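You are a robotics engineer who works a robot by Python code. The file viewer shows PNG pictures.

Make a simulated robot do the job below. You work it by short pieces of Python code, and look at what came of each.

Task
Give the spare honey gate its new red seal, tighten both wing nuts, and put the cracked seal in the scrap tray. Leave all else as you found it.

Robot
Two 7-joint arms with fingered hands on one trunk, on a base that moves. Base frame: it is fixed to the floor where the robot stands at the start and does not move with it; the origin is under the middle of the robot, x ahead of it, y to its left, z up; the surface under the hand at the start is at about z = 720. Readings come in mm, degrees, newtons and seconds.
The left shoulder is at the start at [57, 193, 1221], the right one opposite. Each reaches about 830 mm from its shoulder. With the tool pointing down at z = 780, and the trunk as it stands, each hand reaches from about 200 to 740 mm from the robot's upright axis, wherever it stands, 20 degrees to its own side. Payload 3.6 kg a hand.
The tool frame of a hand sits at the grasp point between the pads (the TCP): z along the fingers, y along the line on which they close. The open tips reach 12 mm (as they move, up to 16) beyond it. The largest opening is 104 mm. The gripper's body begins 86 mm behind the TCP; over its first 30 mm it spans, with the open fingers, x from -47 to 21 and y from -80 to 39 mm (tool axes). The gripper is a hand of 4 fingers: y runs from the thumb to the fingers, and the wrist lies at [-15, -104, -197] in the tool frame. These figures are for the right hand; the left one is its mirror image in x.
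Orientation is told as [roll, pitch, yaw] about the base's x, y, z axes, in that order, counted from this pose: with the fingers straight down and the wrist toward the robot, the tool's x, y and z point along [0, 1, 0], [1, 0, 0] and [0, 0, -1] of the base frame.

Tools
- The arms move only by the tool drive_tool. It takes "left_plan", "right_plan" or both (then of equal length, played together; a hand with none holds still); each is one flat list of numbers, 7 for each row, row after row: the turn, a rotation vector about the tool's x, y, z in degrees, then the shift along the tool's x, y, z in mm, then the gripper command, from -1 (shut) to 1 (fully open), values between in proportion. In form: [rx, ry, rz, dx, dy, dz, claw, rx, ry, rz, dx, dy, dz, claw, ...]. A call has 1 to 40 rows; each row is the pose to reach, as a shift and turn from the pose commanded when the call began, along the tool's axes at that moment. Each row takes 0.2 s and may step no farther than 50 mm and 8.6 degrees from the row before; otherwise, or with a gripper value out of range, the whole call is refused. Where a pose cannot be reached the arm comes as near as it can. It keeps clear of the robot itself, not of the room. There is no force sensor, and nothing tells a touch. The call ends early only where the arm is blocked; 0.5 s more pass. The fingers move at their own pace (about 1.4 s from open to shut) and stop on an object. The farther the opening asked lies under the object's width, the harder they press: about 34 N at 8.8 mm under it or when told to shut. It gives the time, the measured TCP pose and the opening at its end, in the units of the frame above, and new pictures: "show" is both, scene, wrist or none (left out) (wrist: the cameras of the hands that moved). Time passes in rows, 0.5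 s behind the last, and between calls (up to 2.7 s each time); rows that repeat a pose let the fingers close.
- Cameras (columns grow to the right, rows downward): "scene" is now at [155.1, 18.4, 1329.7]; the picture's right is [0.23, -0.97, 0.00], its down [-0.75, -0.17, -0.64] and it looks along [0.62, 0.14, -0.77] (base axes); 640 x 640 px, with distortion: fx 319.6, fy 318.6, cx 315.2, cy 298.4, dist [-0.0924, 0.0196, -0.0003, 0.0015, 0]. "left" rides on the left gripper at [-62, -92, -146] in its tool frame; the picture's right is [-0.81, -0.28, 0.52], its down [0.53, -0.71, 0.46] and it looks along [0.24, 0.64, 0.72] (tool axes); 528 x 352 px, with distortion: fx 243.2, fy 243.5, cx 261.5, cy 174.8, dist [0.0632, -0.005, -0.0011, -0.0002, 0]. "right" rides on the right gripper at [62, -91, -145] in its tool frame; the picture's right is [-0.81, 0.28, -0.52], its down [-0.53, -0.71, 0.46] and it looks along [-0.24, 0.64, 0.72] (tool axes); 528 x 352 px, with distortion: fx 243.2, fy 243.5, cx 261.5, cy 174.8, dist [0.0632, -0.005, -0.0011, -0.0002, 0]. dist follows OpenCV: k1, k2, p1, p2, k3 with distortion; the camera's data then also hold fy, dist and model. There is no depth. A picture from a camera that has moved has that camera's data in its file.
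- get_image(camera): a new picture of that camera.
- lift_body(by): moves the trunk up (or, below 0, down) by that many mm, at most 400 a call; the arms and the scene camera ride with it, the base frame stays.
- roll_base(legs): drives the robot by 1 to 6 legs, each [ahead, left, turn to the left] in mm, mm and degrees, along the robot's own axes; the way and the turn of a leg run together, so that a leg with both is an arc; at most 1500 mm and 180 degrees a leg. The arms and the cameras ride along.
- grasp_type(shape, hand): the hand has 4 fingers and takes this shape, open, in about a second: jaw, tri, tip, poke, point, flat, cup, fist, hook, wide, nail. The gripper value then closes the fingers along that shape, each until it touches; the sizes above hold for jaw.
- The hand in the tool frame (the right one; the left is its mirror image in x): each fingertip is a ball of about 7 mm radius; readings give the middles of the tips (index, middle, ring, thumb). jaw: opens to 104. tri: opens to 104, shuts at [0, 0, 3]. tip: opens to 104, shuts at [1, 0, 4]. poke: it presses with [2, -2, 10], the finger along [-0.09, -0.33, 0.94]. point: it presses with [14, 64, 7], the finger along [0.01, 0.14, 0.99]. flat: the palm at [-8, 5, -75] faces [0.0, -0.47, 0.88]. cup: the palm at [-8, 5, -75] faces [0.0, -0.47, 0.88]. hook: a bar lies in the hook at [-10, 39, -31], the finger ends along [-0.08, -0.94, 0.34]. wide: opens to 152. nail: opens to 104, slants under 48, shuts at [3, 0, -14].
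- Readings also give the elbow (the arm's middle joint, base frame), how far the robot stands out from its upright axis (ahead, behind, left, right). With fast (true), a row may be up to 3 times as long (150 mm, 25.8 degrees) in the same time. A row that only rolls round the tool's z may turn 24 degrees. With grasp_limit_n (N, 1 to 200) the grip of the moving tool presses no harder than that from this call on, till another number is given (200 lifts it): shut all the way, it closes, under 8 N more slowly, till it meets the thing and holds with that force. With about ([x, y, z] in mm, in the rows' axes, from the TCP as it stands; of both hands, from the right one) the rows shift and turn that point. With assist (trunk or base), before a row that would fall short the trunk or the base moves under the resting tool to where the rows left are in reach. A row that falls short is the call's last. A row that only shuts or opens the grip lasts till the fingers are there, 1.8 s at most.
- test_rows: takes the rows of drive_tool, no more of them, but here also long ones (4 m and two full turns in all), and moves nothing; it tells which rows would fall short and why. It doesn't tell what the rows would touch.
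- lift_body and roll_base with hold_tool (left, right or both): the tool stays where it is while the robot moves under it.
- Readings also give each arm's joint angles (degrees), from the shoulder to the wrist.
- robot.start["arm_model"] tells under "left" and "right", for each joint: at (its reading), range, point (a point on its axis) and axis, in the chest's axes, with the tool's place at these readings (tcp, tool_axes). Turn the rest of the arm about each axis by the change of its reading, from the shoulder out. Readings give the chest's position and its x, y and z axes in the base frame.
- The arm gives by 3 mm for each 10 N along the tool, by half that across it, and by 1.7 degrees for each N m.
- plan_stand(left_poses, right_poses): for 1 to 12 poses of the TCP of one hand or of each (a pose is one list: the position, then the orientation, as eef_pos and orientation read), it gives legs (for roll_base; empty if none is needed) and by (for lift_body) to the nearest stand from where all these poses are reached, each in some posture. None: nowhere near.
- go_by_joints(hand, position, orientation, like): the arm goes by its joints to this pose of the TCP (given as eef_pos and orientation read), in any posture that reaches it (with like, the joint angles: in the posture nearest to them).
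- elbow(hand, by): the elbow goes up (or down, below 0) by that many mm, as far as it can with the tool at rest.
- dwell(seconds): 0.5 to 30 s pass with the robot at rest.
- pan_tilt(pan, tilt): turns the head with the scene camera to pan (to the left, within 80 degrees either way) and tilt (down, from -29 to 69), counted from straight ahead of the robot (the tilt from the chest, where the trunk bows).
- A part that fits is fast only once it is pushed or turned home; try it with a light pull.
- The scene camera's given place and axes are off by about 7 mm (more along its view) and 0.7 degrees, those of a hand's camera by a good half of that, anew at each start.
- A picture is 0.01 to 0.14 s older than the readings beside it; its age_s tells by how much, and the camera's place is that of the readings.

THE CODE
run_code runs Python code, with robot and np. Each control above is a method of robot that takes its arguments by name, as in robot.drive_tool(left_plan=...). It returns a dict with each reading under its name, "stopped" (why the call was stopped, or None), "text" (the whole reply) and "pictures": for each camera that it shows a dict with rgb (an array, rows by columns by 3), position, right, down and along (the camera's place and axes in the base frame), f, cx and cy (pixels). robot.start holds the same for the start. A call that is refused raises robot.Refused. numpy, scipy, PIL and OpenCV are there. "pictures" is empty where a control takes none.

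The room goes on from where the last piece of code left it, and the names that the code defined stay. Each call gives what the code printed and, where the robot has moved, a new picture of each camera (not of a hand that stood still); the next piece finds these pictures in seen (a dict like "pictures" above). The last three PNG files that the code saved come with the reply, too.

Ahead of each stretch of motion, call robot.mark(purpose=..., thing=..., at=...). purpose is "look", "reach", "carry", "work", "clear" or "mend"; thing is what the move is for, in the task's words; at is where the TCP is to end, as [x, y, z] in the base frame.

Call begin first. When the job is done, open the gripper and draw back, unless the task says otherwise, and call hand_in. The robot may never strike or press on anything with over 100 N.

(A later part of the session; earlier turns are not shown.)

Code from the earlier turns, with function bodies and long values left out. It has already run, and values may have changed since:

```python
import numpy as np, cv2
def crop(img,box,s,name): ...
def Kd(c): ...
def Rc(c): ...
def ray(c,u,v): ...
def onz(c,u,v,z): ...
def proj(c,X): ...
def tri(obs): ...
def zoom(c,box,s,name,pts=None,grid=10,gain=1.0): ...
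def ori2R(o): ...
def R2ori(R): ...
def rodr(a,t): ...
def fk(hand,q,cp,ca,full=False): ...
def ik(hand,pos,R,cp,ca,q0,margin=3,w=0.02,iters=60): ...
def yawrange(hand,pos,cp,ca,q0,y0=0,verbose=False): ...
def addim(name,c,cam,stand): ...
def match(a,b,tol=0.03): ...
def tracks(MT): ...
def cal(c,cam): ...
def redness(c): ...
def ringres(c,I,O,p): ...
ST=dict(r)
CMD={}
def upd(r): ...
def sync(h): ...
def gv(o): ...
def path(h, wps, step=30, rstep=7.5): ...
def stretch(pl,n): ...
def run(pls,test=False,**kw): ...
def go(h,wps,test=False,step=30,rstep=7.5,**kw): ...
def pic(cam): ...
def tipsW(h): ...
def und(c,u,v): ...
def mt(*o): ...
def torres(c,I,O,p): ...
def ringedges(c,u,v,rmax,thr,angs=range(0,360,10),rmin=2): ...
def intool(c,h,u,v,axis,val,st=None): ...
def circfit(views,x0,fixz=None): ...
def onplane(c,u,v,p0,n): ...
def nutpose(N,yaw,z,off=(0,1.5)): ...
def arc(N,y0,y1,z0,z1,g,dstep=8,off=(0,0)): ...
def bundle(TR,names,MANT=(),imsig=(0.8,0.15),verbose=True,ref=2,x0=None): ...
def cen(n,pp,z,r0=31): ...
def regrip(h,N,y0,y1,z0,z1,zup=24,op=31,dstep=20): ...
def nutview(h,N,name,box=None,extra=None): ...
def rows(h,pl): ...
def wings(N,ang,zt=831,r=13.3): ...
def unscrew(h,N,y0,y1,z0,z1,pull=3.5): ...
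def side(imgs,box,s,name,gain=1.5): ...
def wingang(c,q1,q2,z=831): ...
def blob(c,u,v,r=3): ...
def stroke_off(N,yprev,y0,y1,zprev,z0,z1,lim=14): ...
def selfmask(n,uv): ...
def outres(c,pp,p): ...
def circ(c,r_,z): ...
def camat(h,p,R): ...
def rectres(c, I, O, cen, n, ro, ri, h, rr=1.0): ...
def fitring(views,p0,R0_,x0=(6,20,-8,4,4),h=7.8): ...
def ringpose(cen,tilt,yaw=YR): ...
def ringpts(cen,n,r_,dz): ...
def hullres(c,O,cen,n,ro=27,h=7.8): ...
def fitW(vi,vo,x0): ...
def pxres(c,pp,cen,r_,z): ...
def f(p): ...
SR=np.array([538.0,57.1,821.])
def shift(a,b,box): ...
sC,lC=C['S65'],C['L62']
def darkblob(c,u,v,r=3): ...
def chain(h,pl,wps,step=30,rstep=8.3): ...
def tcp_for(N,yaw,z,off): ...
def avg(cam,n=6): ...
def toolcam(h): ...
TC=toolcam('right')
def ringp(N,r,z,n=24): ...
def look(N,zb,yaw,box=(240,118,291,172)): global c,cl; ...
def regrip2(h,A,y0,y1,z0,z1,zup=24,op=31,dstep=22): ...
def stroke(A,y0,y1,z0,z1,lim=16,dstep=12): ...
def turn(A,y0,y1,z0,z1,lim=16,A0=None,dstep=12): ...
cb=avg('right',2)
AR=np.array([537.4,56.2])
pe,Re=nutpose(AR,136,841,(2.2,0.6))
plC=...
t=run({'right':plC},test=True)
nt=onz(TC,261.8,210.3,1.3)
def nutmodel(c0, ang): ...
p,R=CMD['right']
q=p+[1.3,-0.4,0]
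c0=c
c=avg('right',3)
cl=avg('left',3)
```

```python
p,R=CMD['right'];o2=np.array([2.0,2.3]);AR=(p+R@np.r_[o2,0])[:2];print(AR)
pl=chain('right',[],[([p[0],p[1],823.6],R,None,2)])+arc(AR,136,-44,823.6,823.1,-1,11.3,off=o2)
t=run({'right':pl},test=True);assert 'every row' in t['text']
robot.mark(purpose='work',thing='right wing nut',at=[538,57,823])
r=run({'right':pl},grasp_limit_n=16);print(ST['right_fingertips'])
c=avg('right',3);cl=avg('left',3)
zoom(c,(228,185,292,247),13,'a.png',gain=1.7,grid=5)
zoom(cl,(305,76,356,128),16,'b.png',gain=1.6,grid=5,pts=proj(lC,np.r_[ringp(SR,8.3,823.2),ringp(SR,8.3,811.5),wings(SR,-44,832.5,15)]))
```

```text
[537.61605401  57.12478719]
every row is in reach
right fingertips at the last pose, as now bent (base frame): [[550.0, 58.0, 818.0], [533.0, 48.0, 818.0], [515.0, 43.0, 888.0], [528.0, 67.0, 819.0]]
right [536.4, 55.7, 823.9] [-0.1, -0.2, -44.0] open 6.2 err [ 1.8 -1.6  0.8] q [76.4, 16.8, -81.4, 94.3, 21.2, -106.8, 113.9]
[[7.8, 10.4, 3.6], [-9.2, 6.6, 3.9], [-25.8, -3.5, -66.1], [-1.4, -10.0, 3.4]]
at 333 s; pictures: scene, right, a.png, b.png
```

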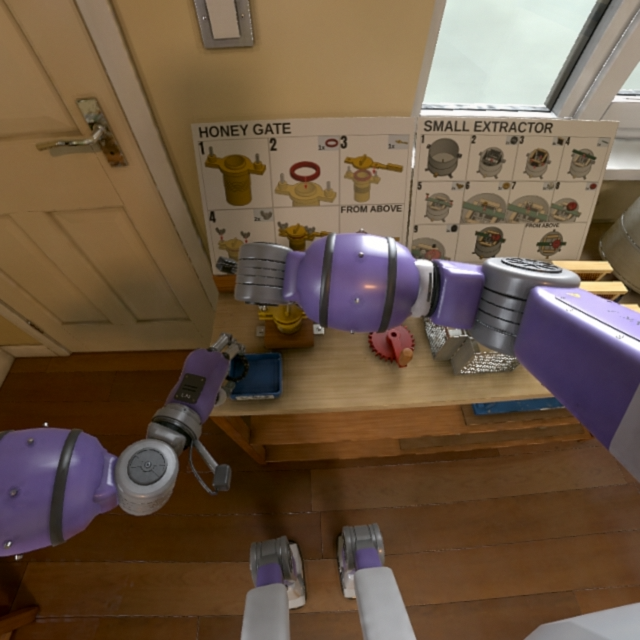

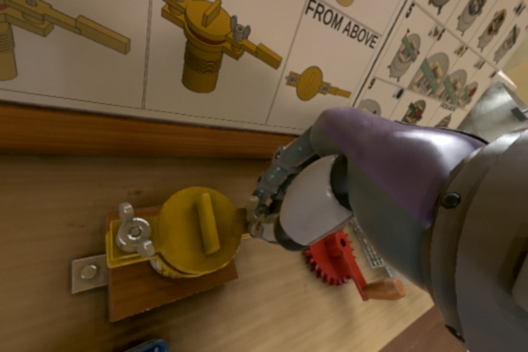

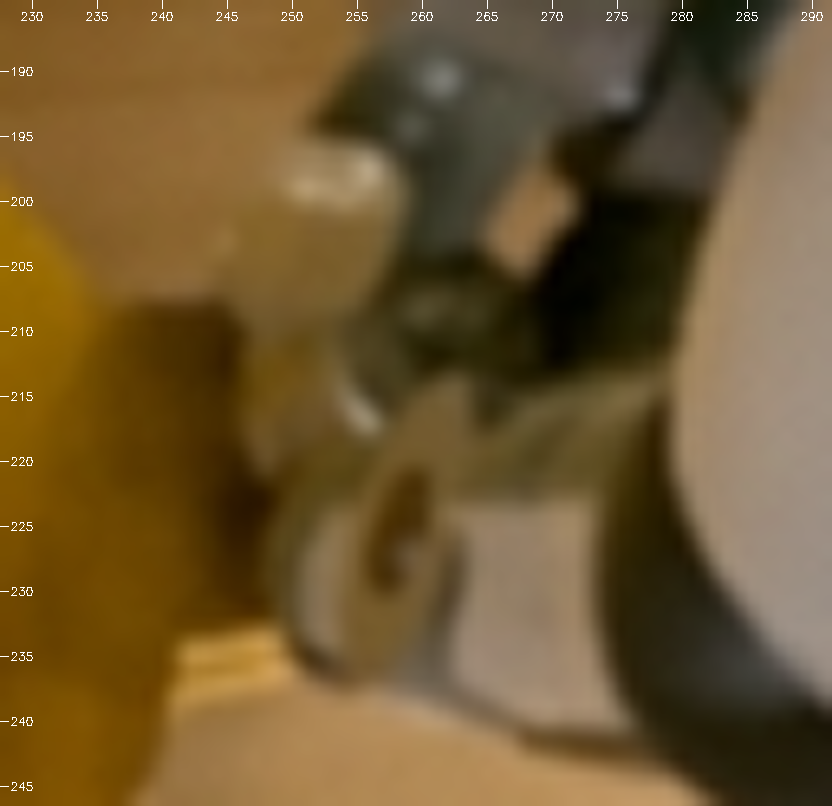

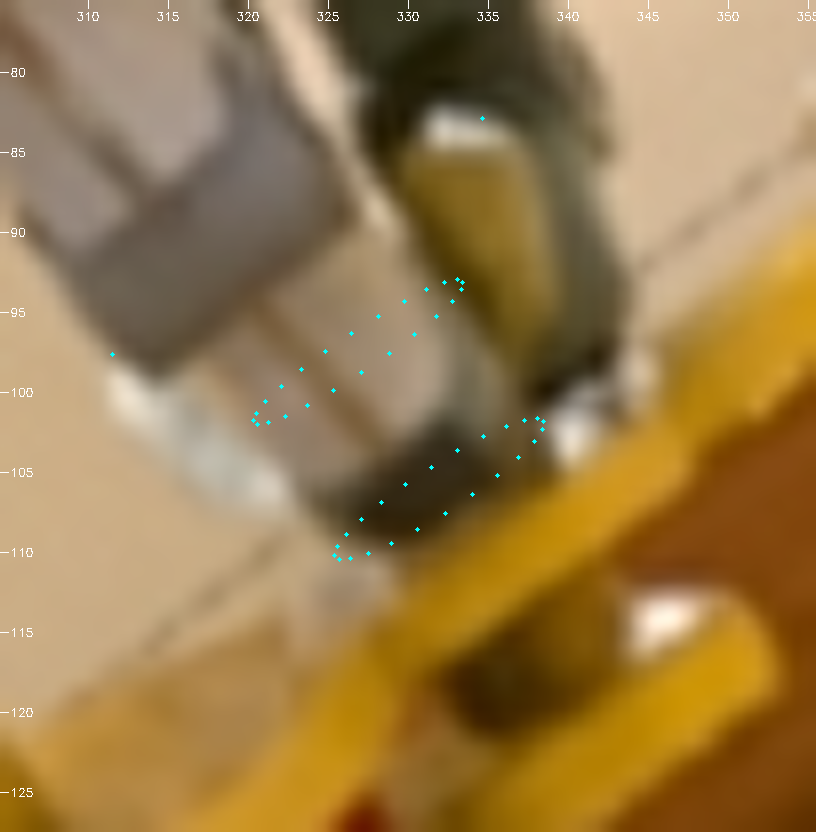

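```python
AR=np.array([537.7,56.7])
r=run({'right':regrip2('right',AR,-44,136,823.1,823.9)})
opens=[avg('right',2)];HR=[avg('left',3)]
zoom(opens[-1],(228,185,292,247),13,'a.png',gain=1.7,grid=5)
zoom(HR[-1],(305,76,356,128),16,'b.png',gain=1.6,grid=5,pts=proj(lC,np.r_[ringp(SR,8.3,823.2),ringp(SR,8.3,811.5),wings(SR,-44,832.5,15)]))
```

```text
right [538.1, 57.6, 822.8] [-0.1, 0.1, 136.0] open 32.3 err [ 0.4  0.9 -1.1] q [92.0, 16.4, -89.9, 52.6, 114.1, -81.2, -106.6]
at 338 s; pictures: scene, right, a.png, b.png
```

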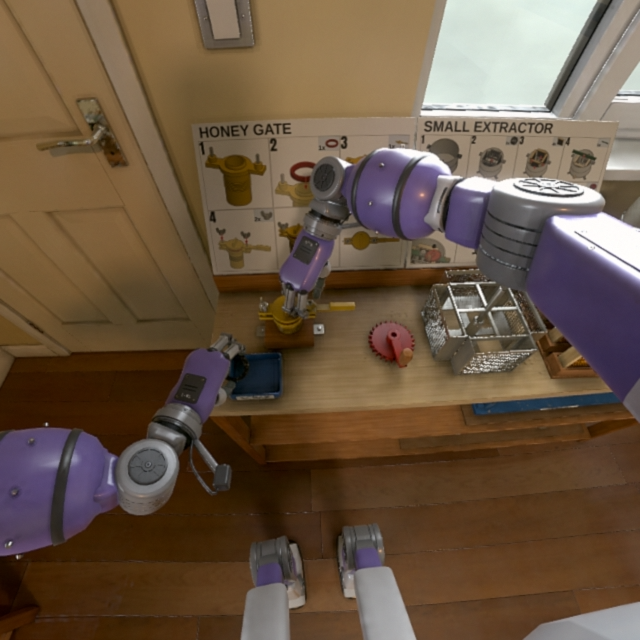

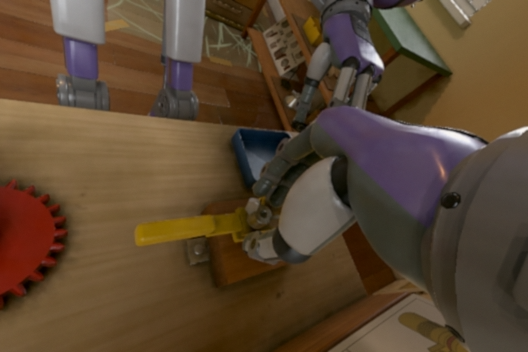

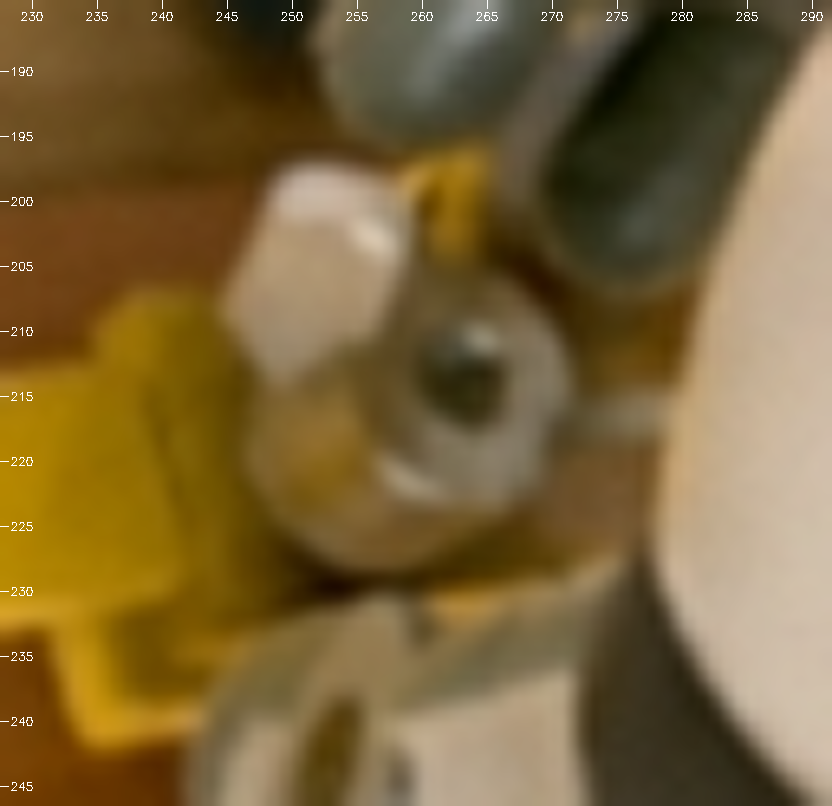

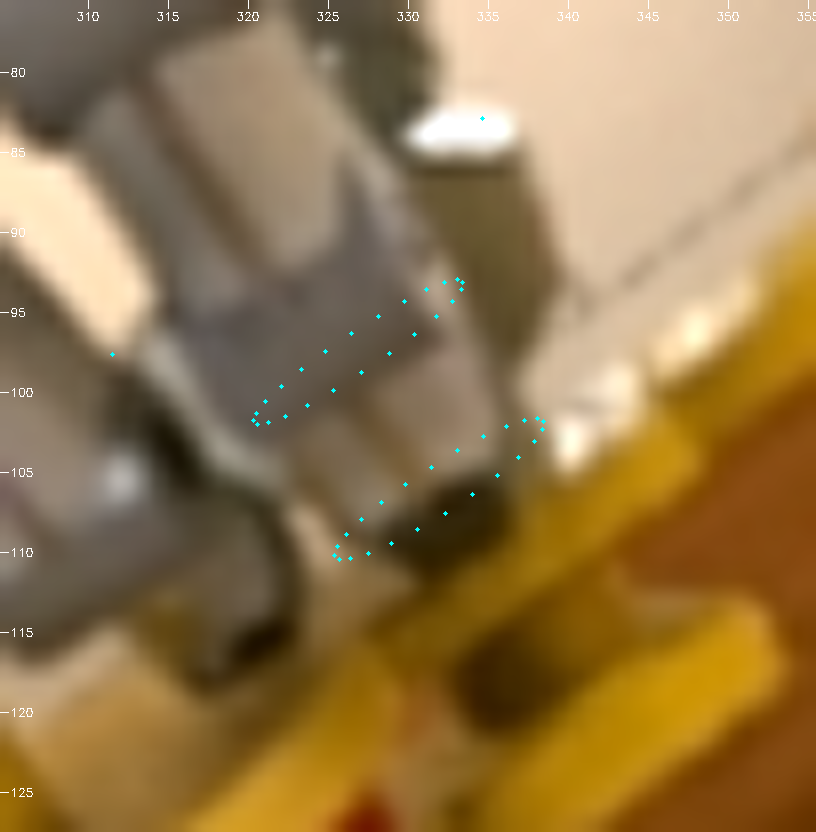

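```python
def cycle(A,y0,y1,z0,z1,znext,ynext=None,lim=16):
    p,R=CMD['right'];p0,R0=nutpose(A,y0,z0,(0,0))
    pl=[(p,R,-1),(p0,R0,-1)]+arc(A,y0,y1,z0,z1,-1,12.2)
    CM=CMD['right'];CMD['right']=pl[-1][:2]
    pl+=regrip2('right',A,y1,y0 if ynext is None else ynext,z1,znext);CMD['right']=CM
    r=run({'right':pl},grasp_limit_n=lim)
    opens.append(avg('right',2));HR.append(avg('left',3));return r
r=cycle(AR,136,-46,823.6,823.0,823.5)
if not r['stopped']: r=cycle(AR,136,-46,823.2,822.7,823.0)
side(opens[-3:],(236,190,284,240),9,'a.png',1.7);side(HR[-3:],(318,76,350,116),13,'b.png',1.5)
```

```text
right [537.6, 57.4, 822.5] [0.2, -0.1, 135.8] open 29.9 err [-0.1  0.7 -1. ] q [92.0, 16.4, -89.5, 52.5, 113.9, -81.5, -106.1]
right [538.1, 57.6, 822.2] [0.1, 0.0, 135.8] open 32.7 err [ 0.4  0.9 -0.8] q [92.4, 16.3, -90.7, 52.3, 114.9, -80.9, -106.6]
at 355 s; pictures: scene, a.png, b.png
```

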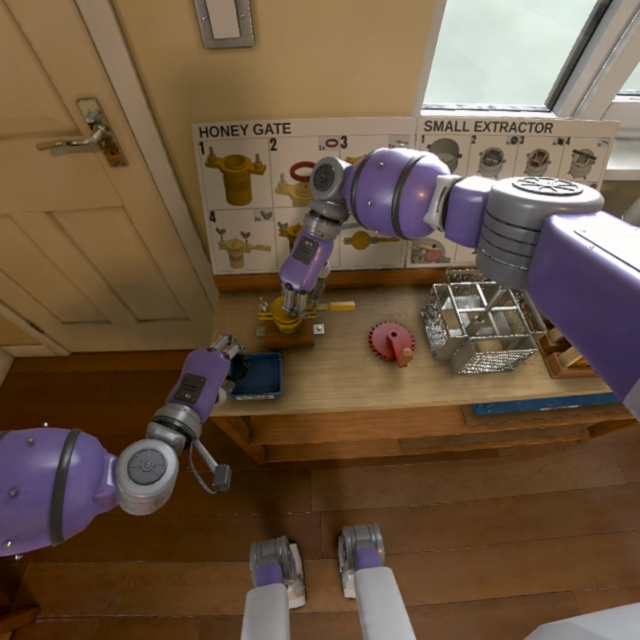

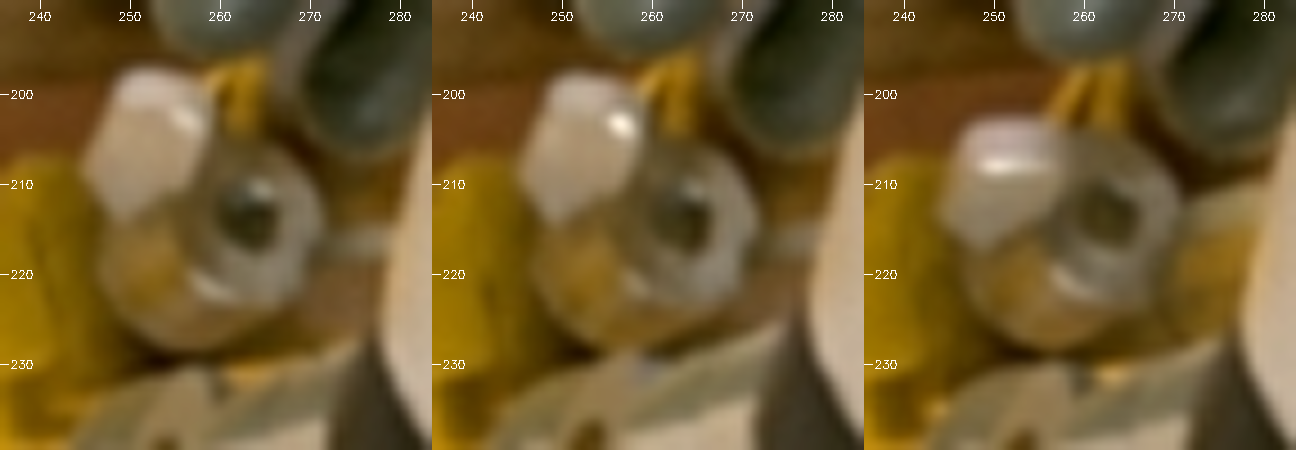

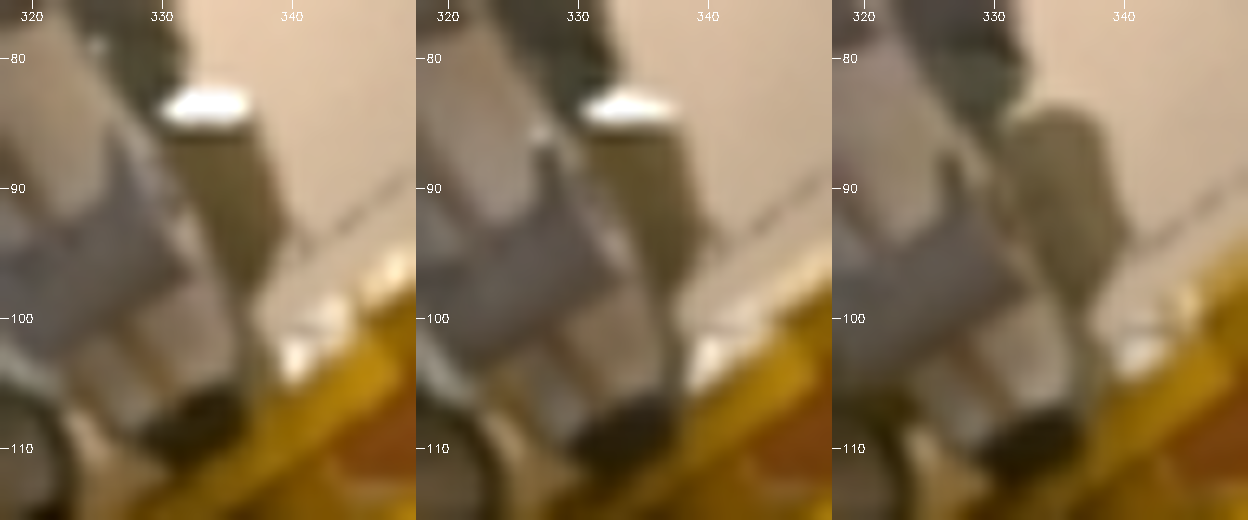

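```python
r=cycle(AR,136,-46,822.8,822.4,822.6)
if not r['stopped']: r=cycle(AR,136,-46,822.5,822.1,822.3)
side(opens[-3:],(236,190,284,240),9,'a.png',1.7);side(HR[-3:],(318,76,350,116),13,'b.png',1.5)
```

```text
right [537.1, 57.1, 822.8] [0.0, -0.3, 135.7] open 30.6 err [-0.6  0.4  0.2] q [92.2, 16.6, -90.2, 52.8, 114.7, -81.0, -106.3]
right [538.1, 57.3, 820.8] [-0.1, -0.1, 136.0] open 32.0 err [ 0.4  0.6 -1.5] q [91.4, 16.2, -88.9, 52.2, 113.2, -81.6, -106.6]
at 372 s; pictures: scene, a.png, b.png
```

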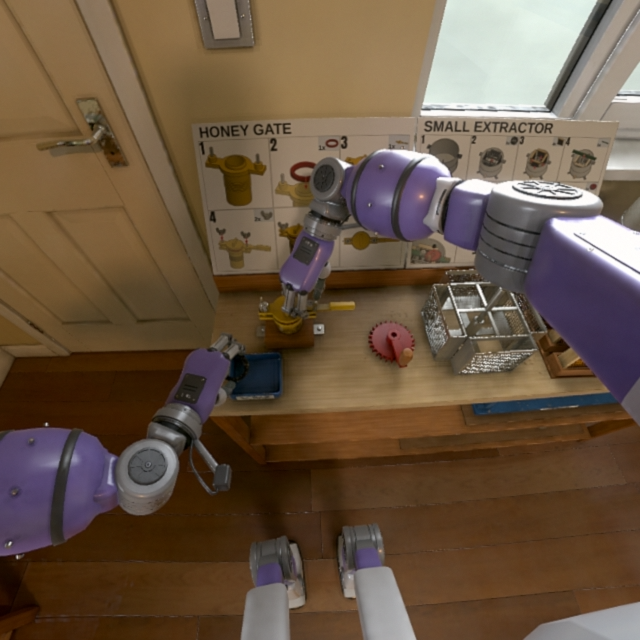

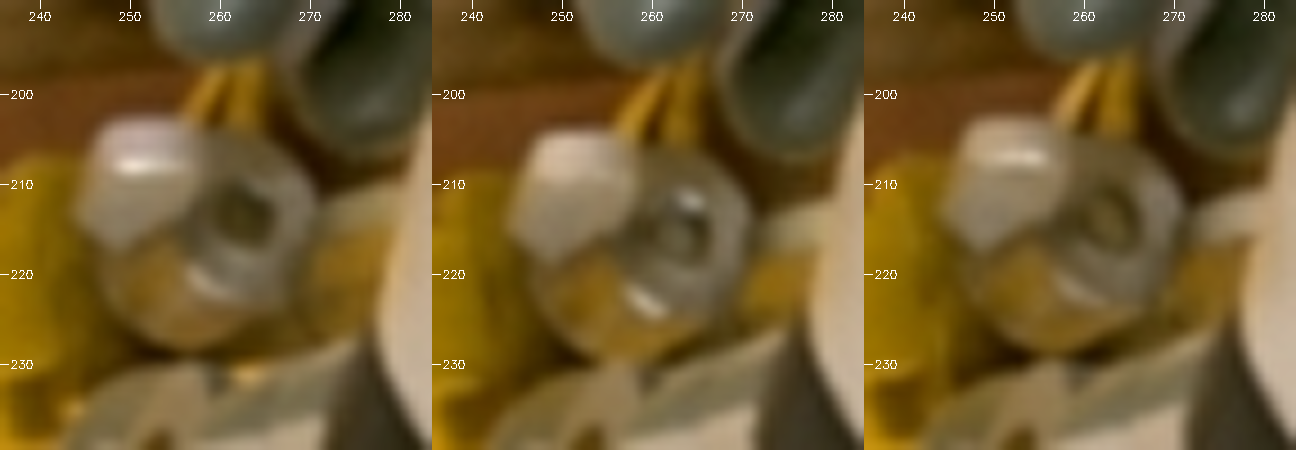

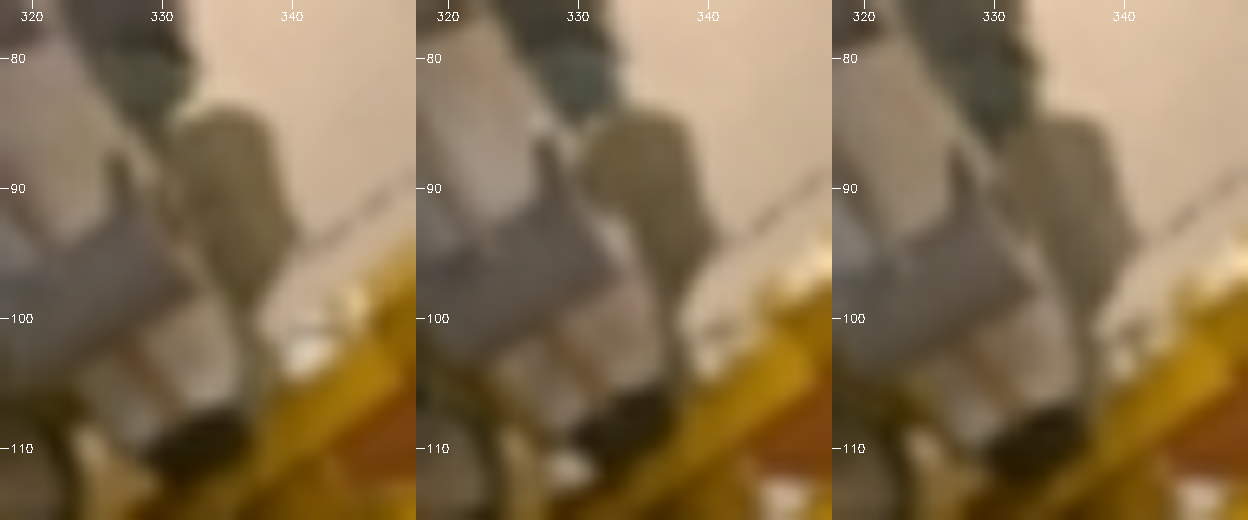

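```python
ends=[turn(AR,136,-46,822.3,822.0,dstep=10)]
cl=avg('left',3)
zoom(ends[-1],(228,185,292,247),13,'a.png',gain=1.7,grid=5)
zoom(cl,(305,76,356,128),16,'b.png',gain=1.6,grid=5,pts=proj(lC,np.r_[ringp(SR,8.3,820.5),ringp(SR,8.3,808.8),wings(SR,-28,829.8,15)]))
```

```text
right [539.3, 58.7, 821.8] [0.4, -0.4, -46.4] open 3.7 err [ 1.6  2.  -0.2] q [73.5, 15.2, -77.5, 92.4, 17.8, -108.1, 112.6]
[[9.1, 4.2, 4.0], [-8.7, 9.5, 4.1], [-26.4, -4.3, -65.9], [0.1, -11.2, 3.0]]
at 378 s; pictures: scene, right, a.png, b.png
```

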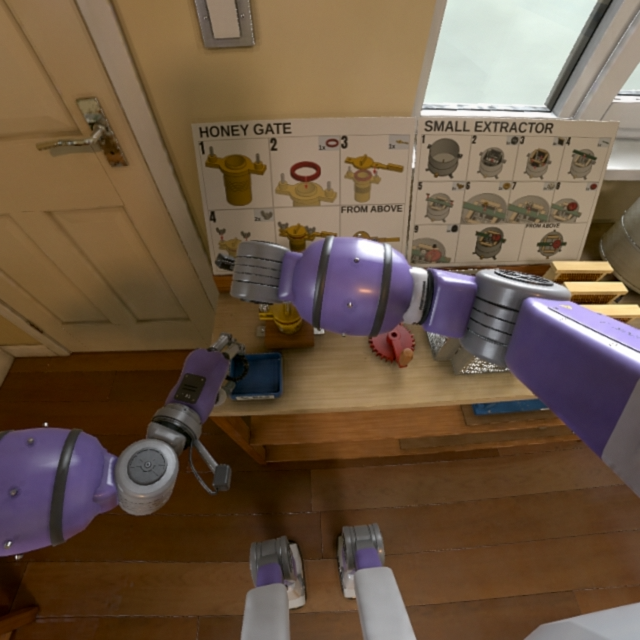

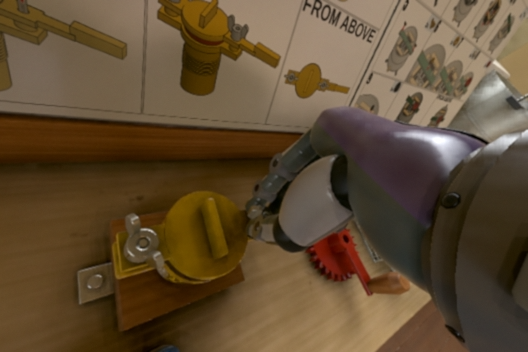

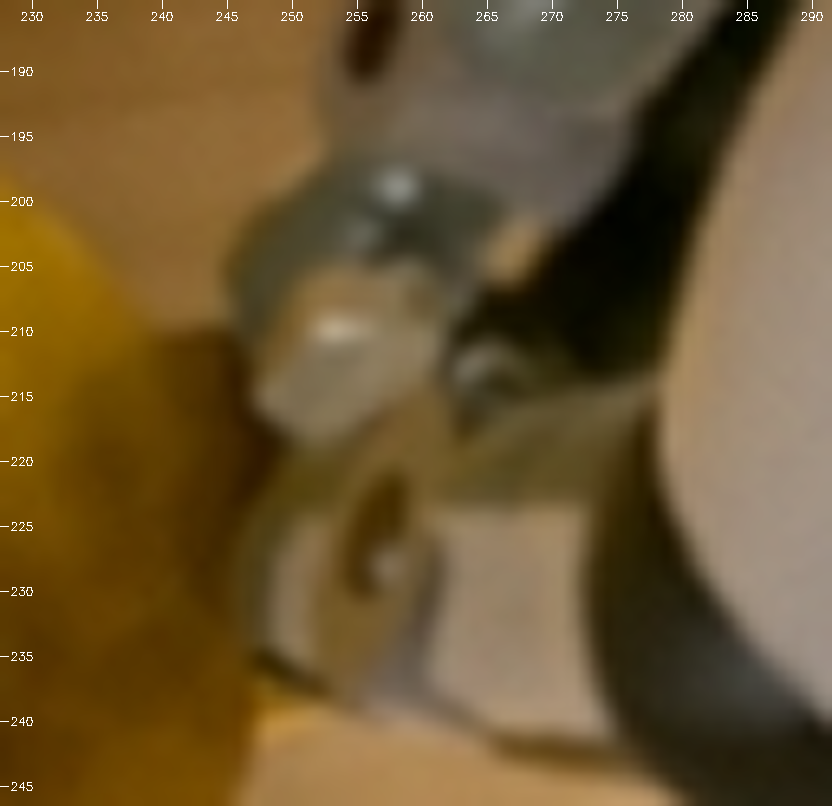

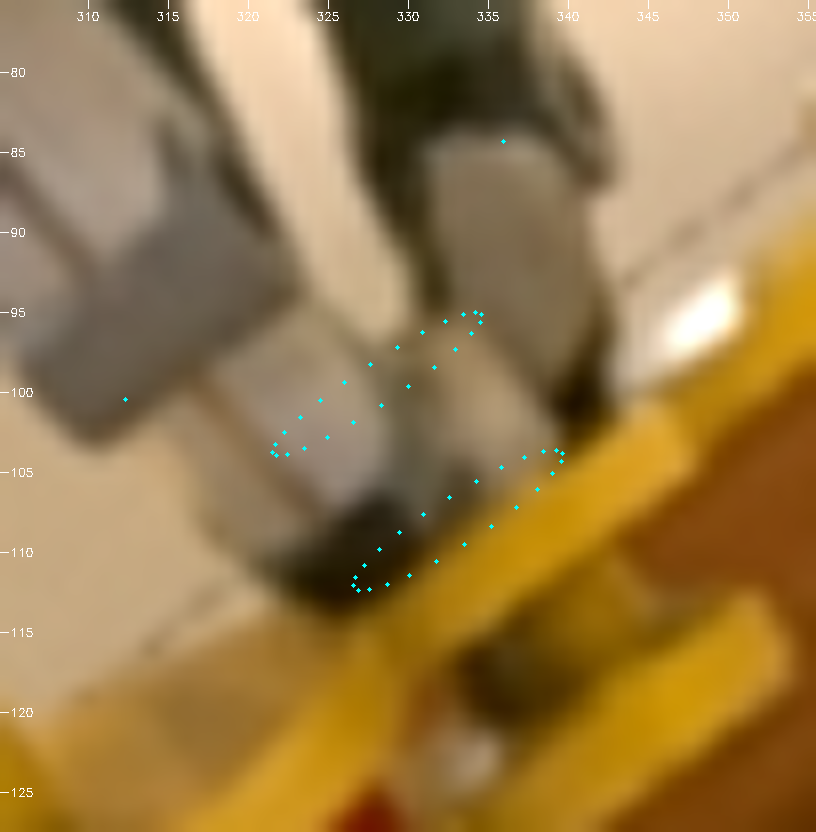

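```python
r=run({'right':regrip2('right',AR,-46,136,822.0,822.2)})
opens.append(avg('right',2));HR.append(avg('left',3))
ends.append(turn(AR,136,76,822.2,822.1,dstep=8))
cl=avg('left',3)
side([opens[-1],ends[-1]],(232,190,288,244),9,'a.png',1.7)
zoom(cl,(305,76,356,128),16,'b.png',gain=1.6,grid=5,pts=proj(lC,np.r_[ringp(SR,8.3,820.5),wings(SR,92,829.8,13),wings(SR,110,829.8,13),wings(SR,128,829.8,13)]))
```

```text
right [538.0, 56.9, 821.4] [0.0, 0.0, 136.0] open 31.1 err [ 0.3  0.2 -0.8] q [91.5, 16.4, -88.9, 52.4, 113.1, -81.7, -106.3]
right [537.3, 57.4, 822.3] [0.1, 0.0, 75.9] open 6.6 err [-0.4  0.7  0.2] q [93.2, 36.8, -97.8, 88.7, 93.7, -36.7, -32.6]
[[9.3, 6.2, 3.2], [-8.1, 10.3, 3.1], [-25.7, -4.9, -65.9], [-0.6, -13.3, 2.9]]
at 387 s; pictures: scene, right, a.png, b.png
```

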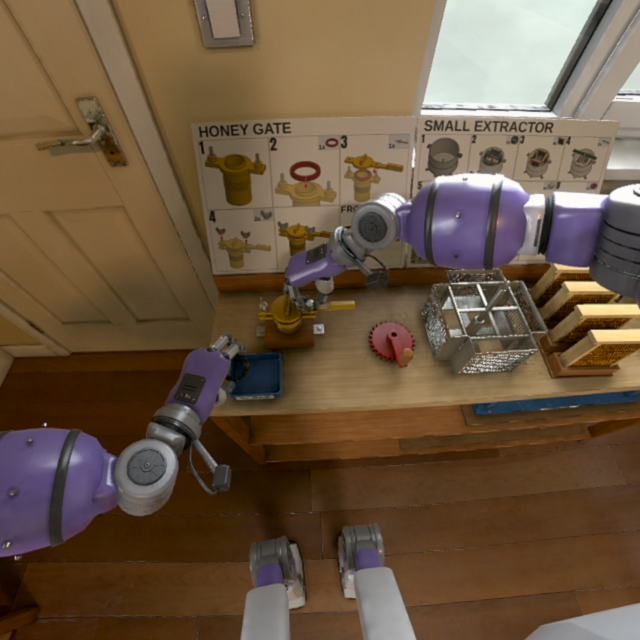

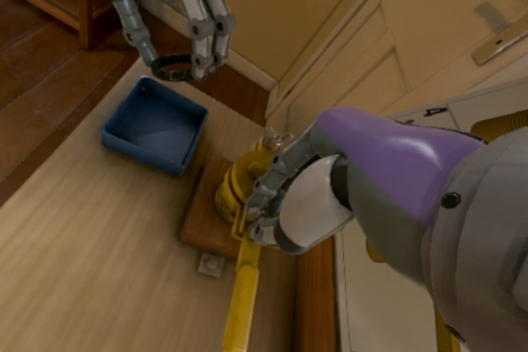

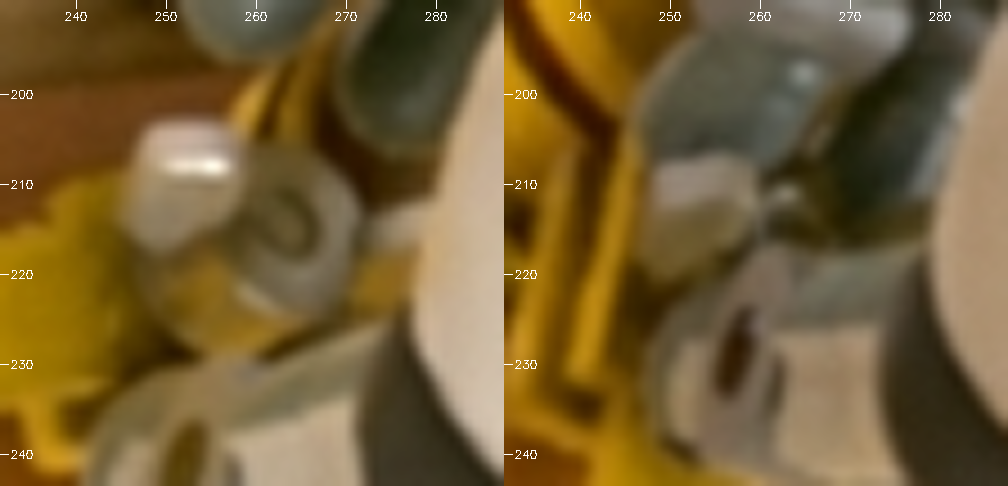

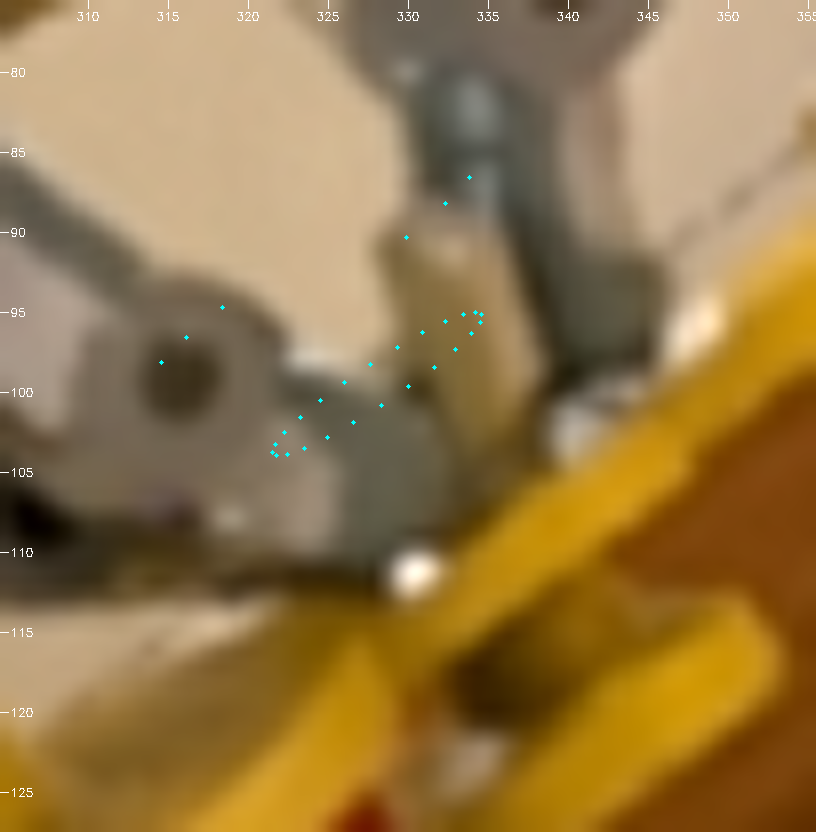

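```python
cl0=cl
r=run({'right':arc(AR,76,46,822.1,822.1,-1,5)},grasp_limit_n=22);print(ST['right_fingertips'])
cl=avg('left',3);ends.append(avg('right',2))
side(ends[-2:],(232,190,288,244),9,'a.png',1.7);side([cl0,cl],(312,78,350,118),14,'b.png',1.6)
```

```text
right [537.2, 59.5, 821.2] [0.3, -0.2, 46.3] open 4.6 err [-0.5  2.8 -0.9] q [89.0, 39.4, -95.9, 100.6, 48.8, -39.1, 30.0]
[[8.2, 4.4, 3.0], [-11.7, 8.0, 2.9], [-25.7, -4.9, -65.9], [-0.6, -13.3, 2.9]]
at 388 s; pictures: scene, right, a.png, b.png
```

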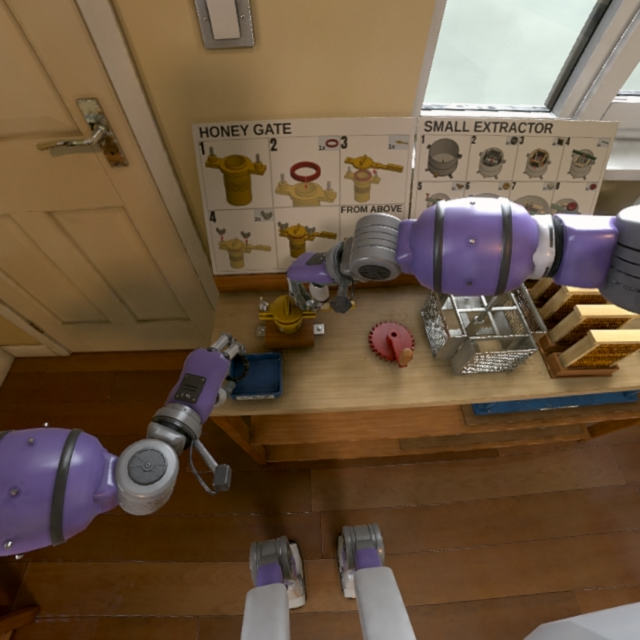

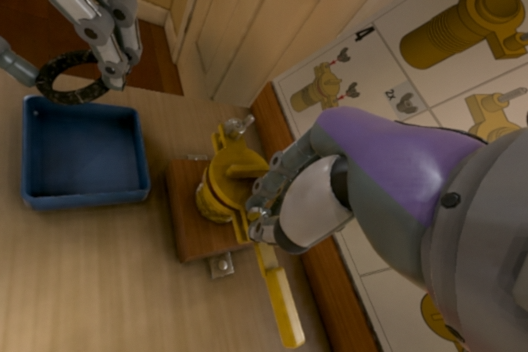

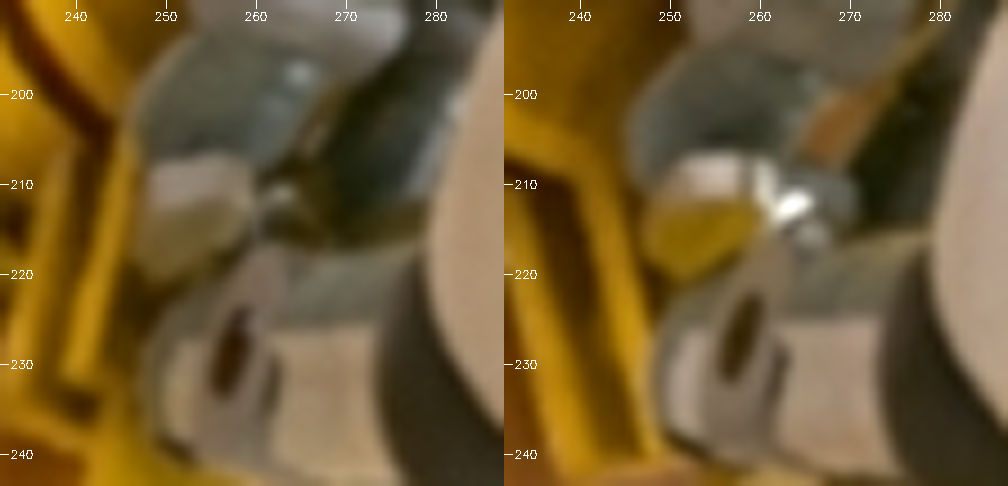

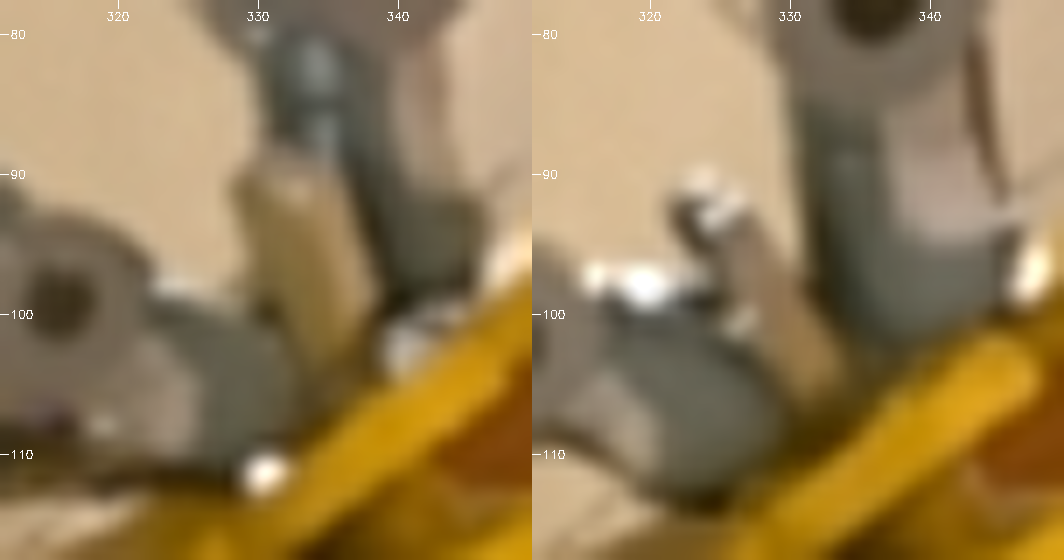

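```python
cl0=cl
r=run({'right':arc(AR,46,6,822.1,822.1,-1,6.7)},grasp_limit_n=22);print(ST['right_fingertips'])
cl=avg('left',3);ends.append(avg('right',2))
side(ends[-2:],(232,190,288,244),9,'a.png',1.7);side([cl0,cl],(308,78,350,120),13,'b.png',1.6)
```

```text
right [537.6, 62.2, 823.1] [0.3, -0.3, 6.4] open 4.5 err [-0.1  5.5  1. ] q [78.8, 32.7, -86.3, 106.4, 21.7, -71.7, 76.2]
[[6.5, 1.0, 2.5], [-8.4, 11.2, 4.5], [-25.7, -4.9, -65.9], [-1.9, -11.1, 2.1]]
at 390 s; pictures: scene, right, a.png, b.png
```

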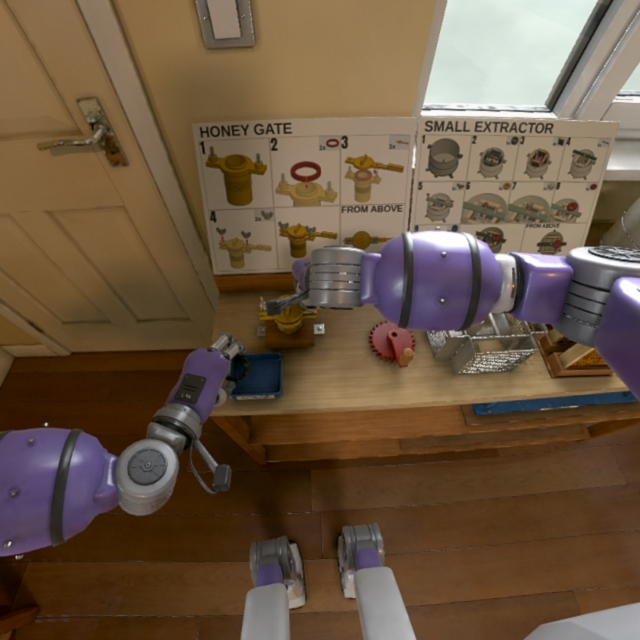

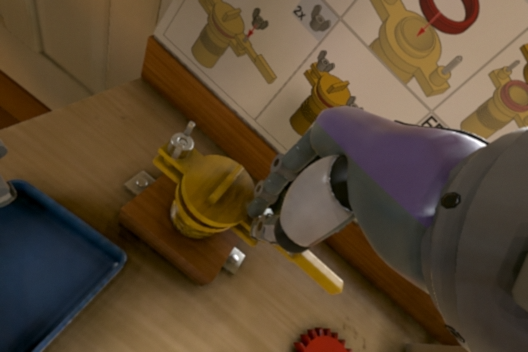

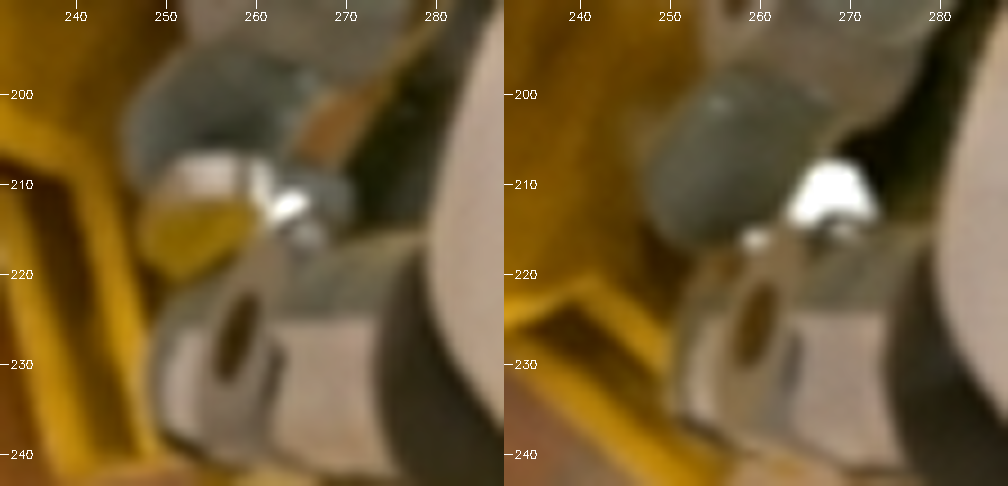

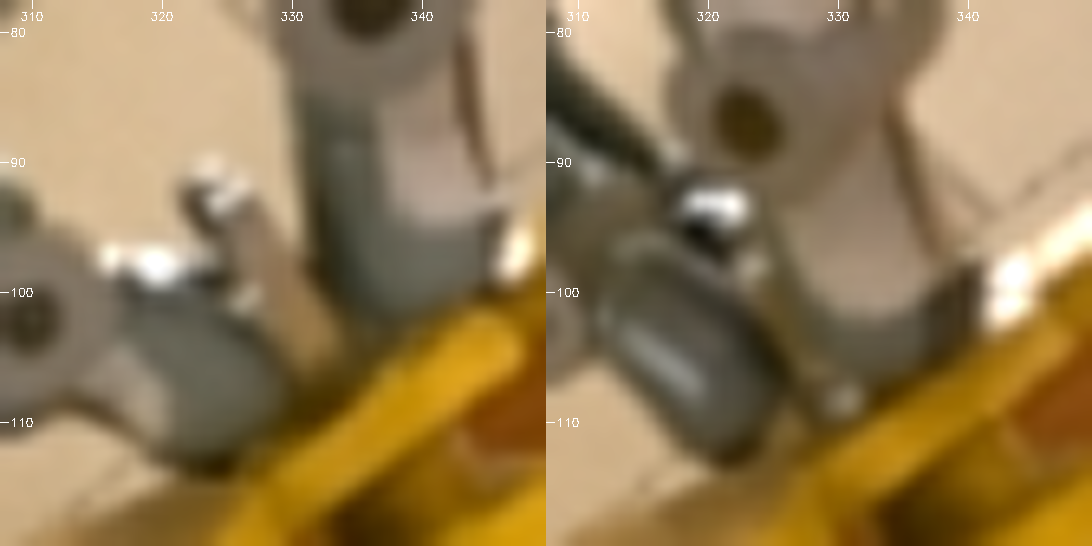

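```python
for a in(40,50,60,70,80): print(a,proj(lC,wings(SR,a,829.8,13)).round(1).tolist())
cl0=cl
r=run({'right':arc(AR,6,-6,822.1,822.1,-1,4)},grasp_limit_n=22);print(ST['right_fingertips'])
cl=avg('left',3);ends.append(avg('right',2))
side(ends[-2:],(232,190,288,244),9,'a.png',1.7);side([cl0,cl],(308,78,350,120),13,'b.png',1.6)
```

```text
40 [[320.6, 96.8], [327.0, 88.7]]
50 [[322.4, 95.7], [325.3, 89.8]]
60 [[324.3, 94.4], [323.5, 90.9]]
70 [[326.1, 93.2], [321.8, 92.1]]
80 [[327.9, 91.9], [320.2, 93.3]]
right [537.7, 61.7, 823.4] [0.4, -0.3, -5.6] open 4.3 err [0.  5.  1.3] q [76.6, 29.0, -84.0, 105.3, 18.9, -81.7, 85.3]
[[6.9, -0.5, 0.1], [-7.7, 12.1, 3.8], [-25.7, -4.9, -65.9], [-0.9, -9.9, 2.1]]
at 391 s; pictures: scene, right, a.png, b.png
```

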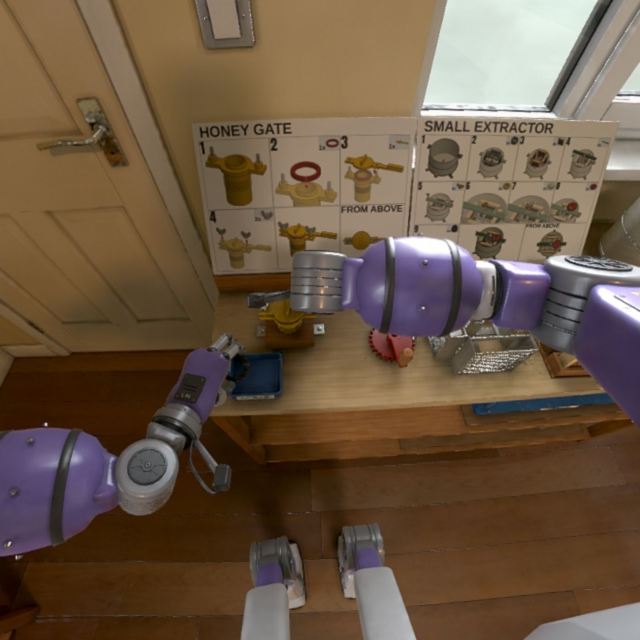

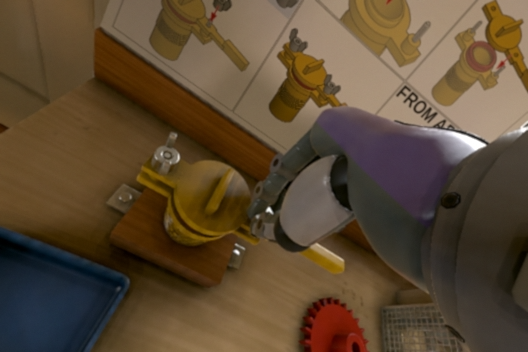

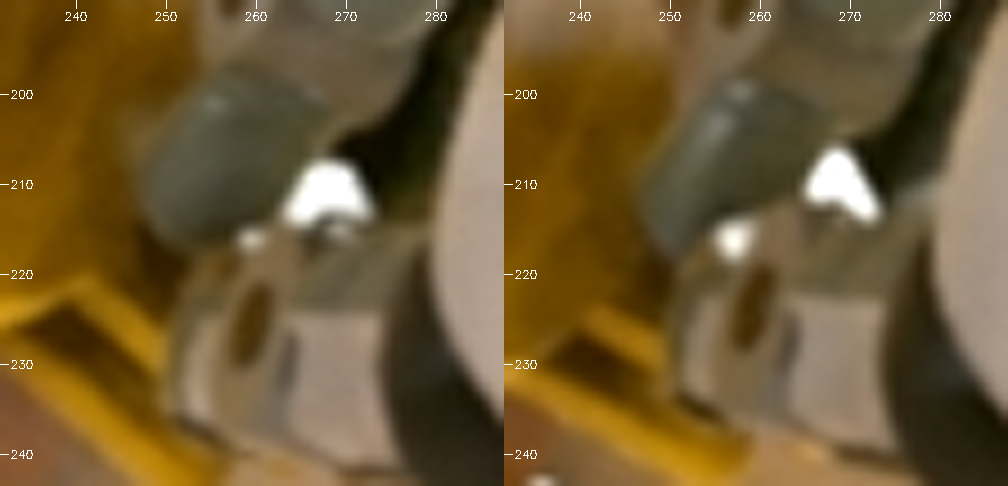

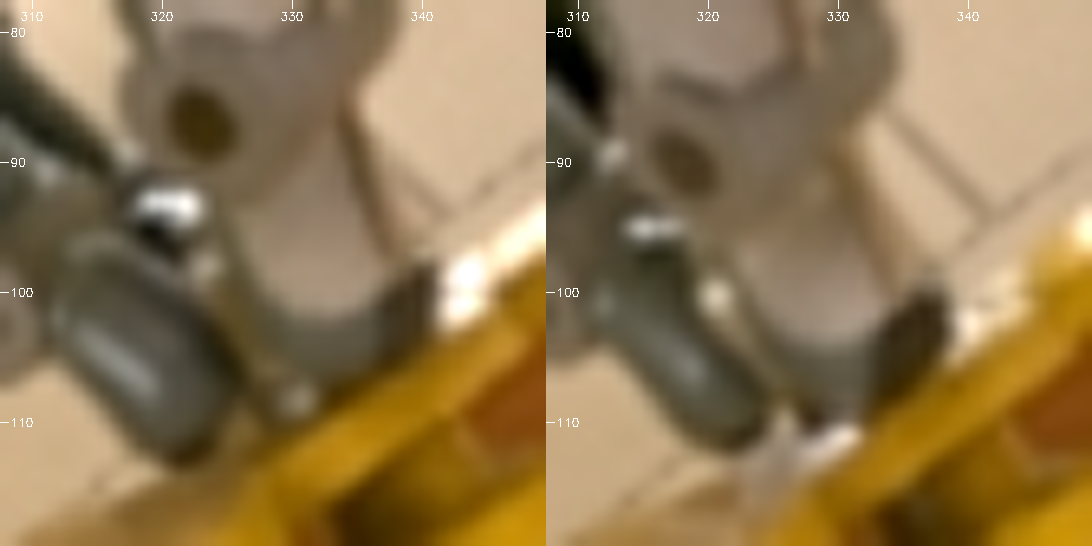

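```python
cl0=cl
r=run({'right':arc(AR,-6,-36,822.1,822.1,-1,5)},grasp_limit_n=22);print(ST['right_fingertips'])
cl=avg('left',3);ends.append(avg('right',2))
side(ends[-2:],(232,190,288,244),9,'a.png',1.7)
zoom(cl,(305,76,356,128),16,'b.png',gain=1.6,grid=5,pts=proj(lC,np.vstack([wings(SR,a,829.8,13) for a in(-15,0,15,30)])))
for a in(-15,0,15,30): print(a,proj(lC,wings(SR,a,829.8,13)).round(1).tolist())
```

```text
right [540.3, 62.8, 822.1] [0.5, -0.1, -34.7] open 2.7 err [2.6 6.1 0. ] q [73.5, 18.8, -78.6, 97.1, 16.7, -101.9, 104.7]
[[7.5, 0.0, 3.4], [-6.5, 13.1, 4.5], [-25.7, -4.9, -65.9], [-6.5, -9.5, 0.8]]
-15 [[314.2, 99.7], [333.8, 85.4]]
0 [[315.2, 99.5], [332.6, 85.7]]
15 [[316.8, 98.8], [330.8, 86.5]]
30 [[319.0, 97.7], [328.6, 87.7]]
at 393 s; pictures: scene, right, a.png, b.png
```

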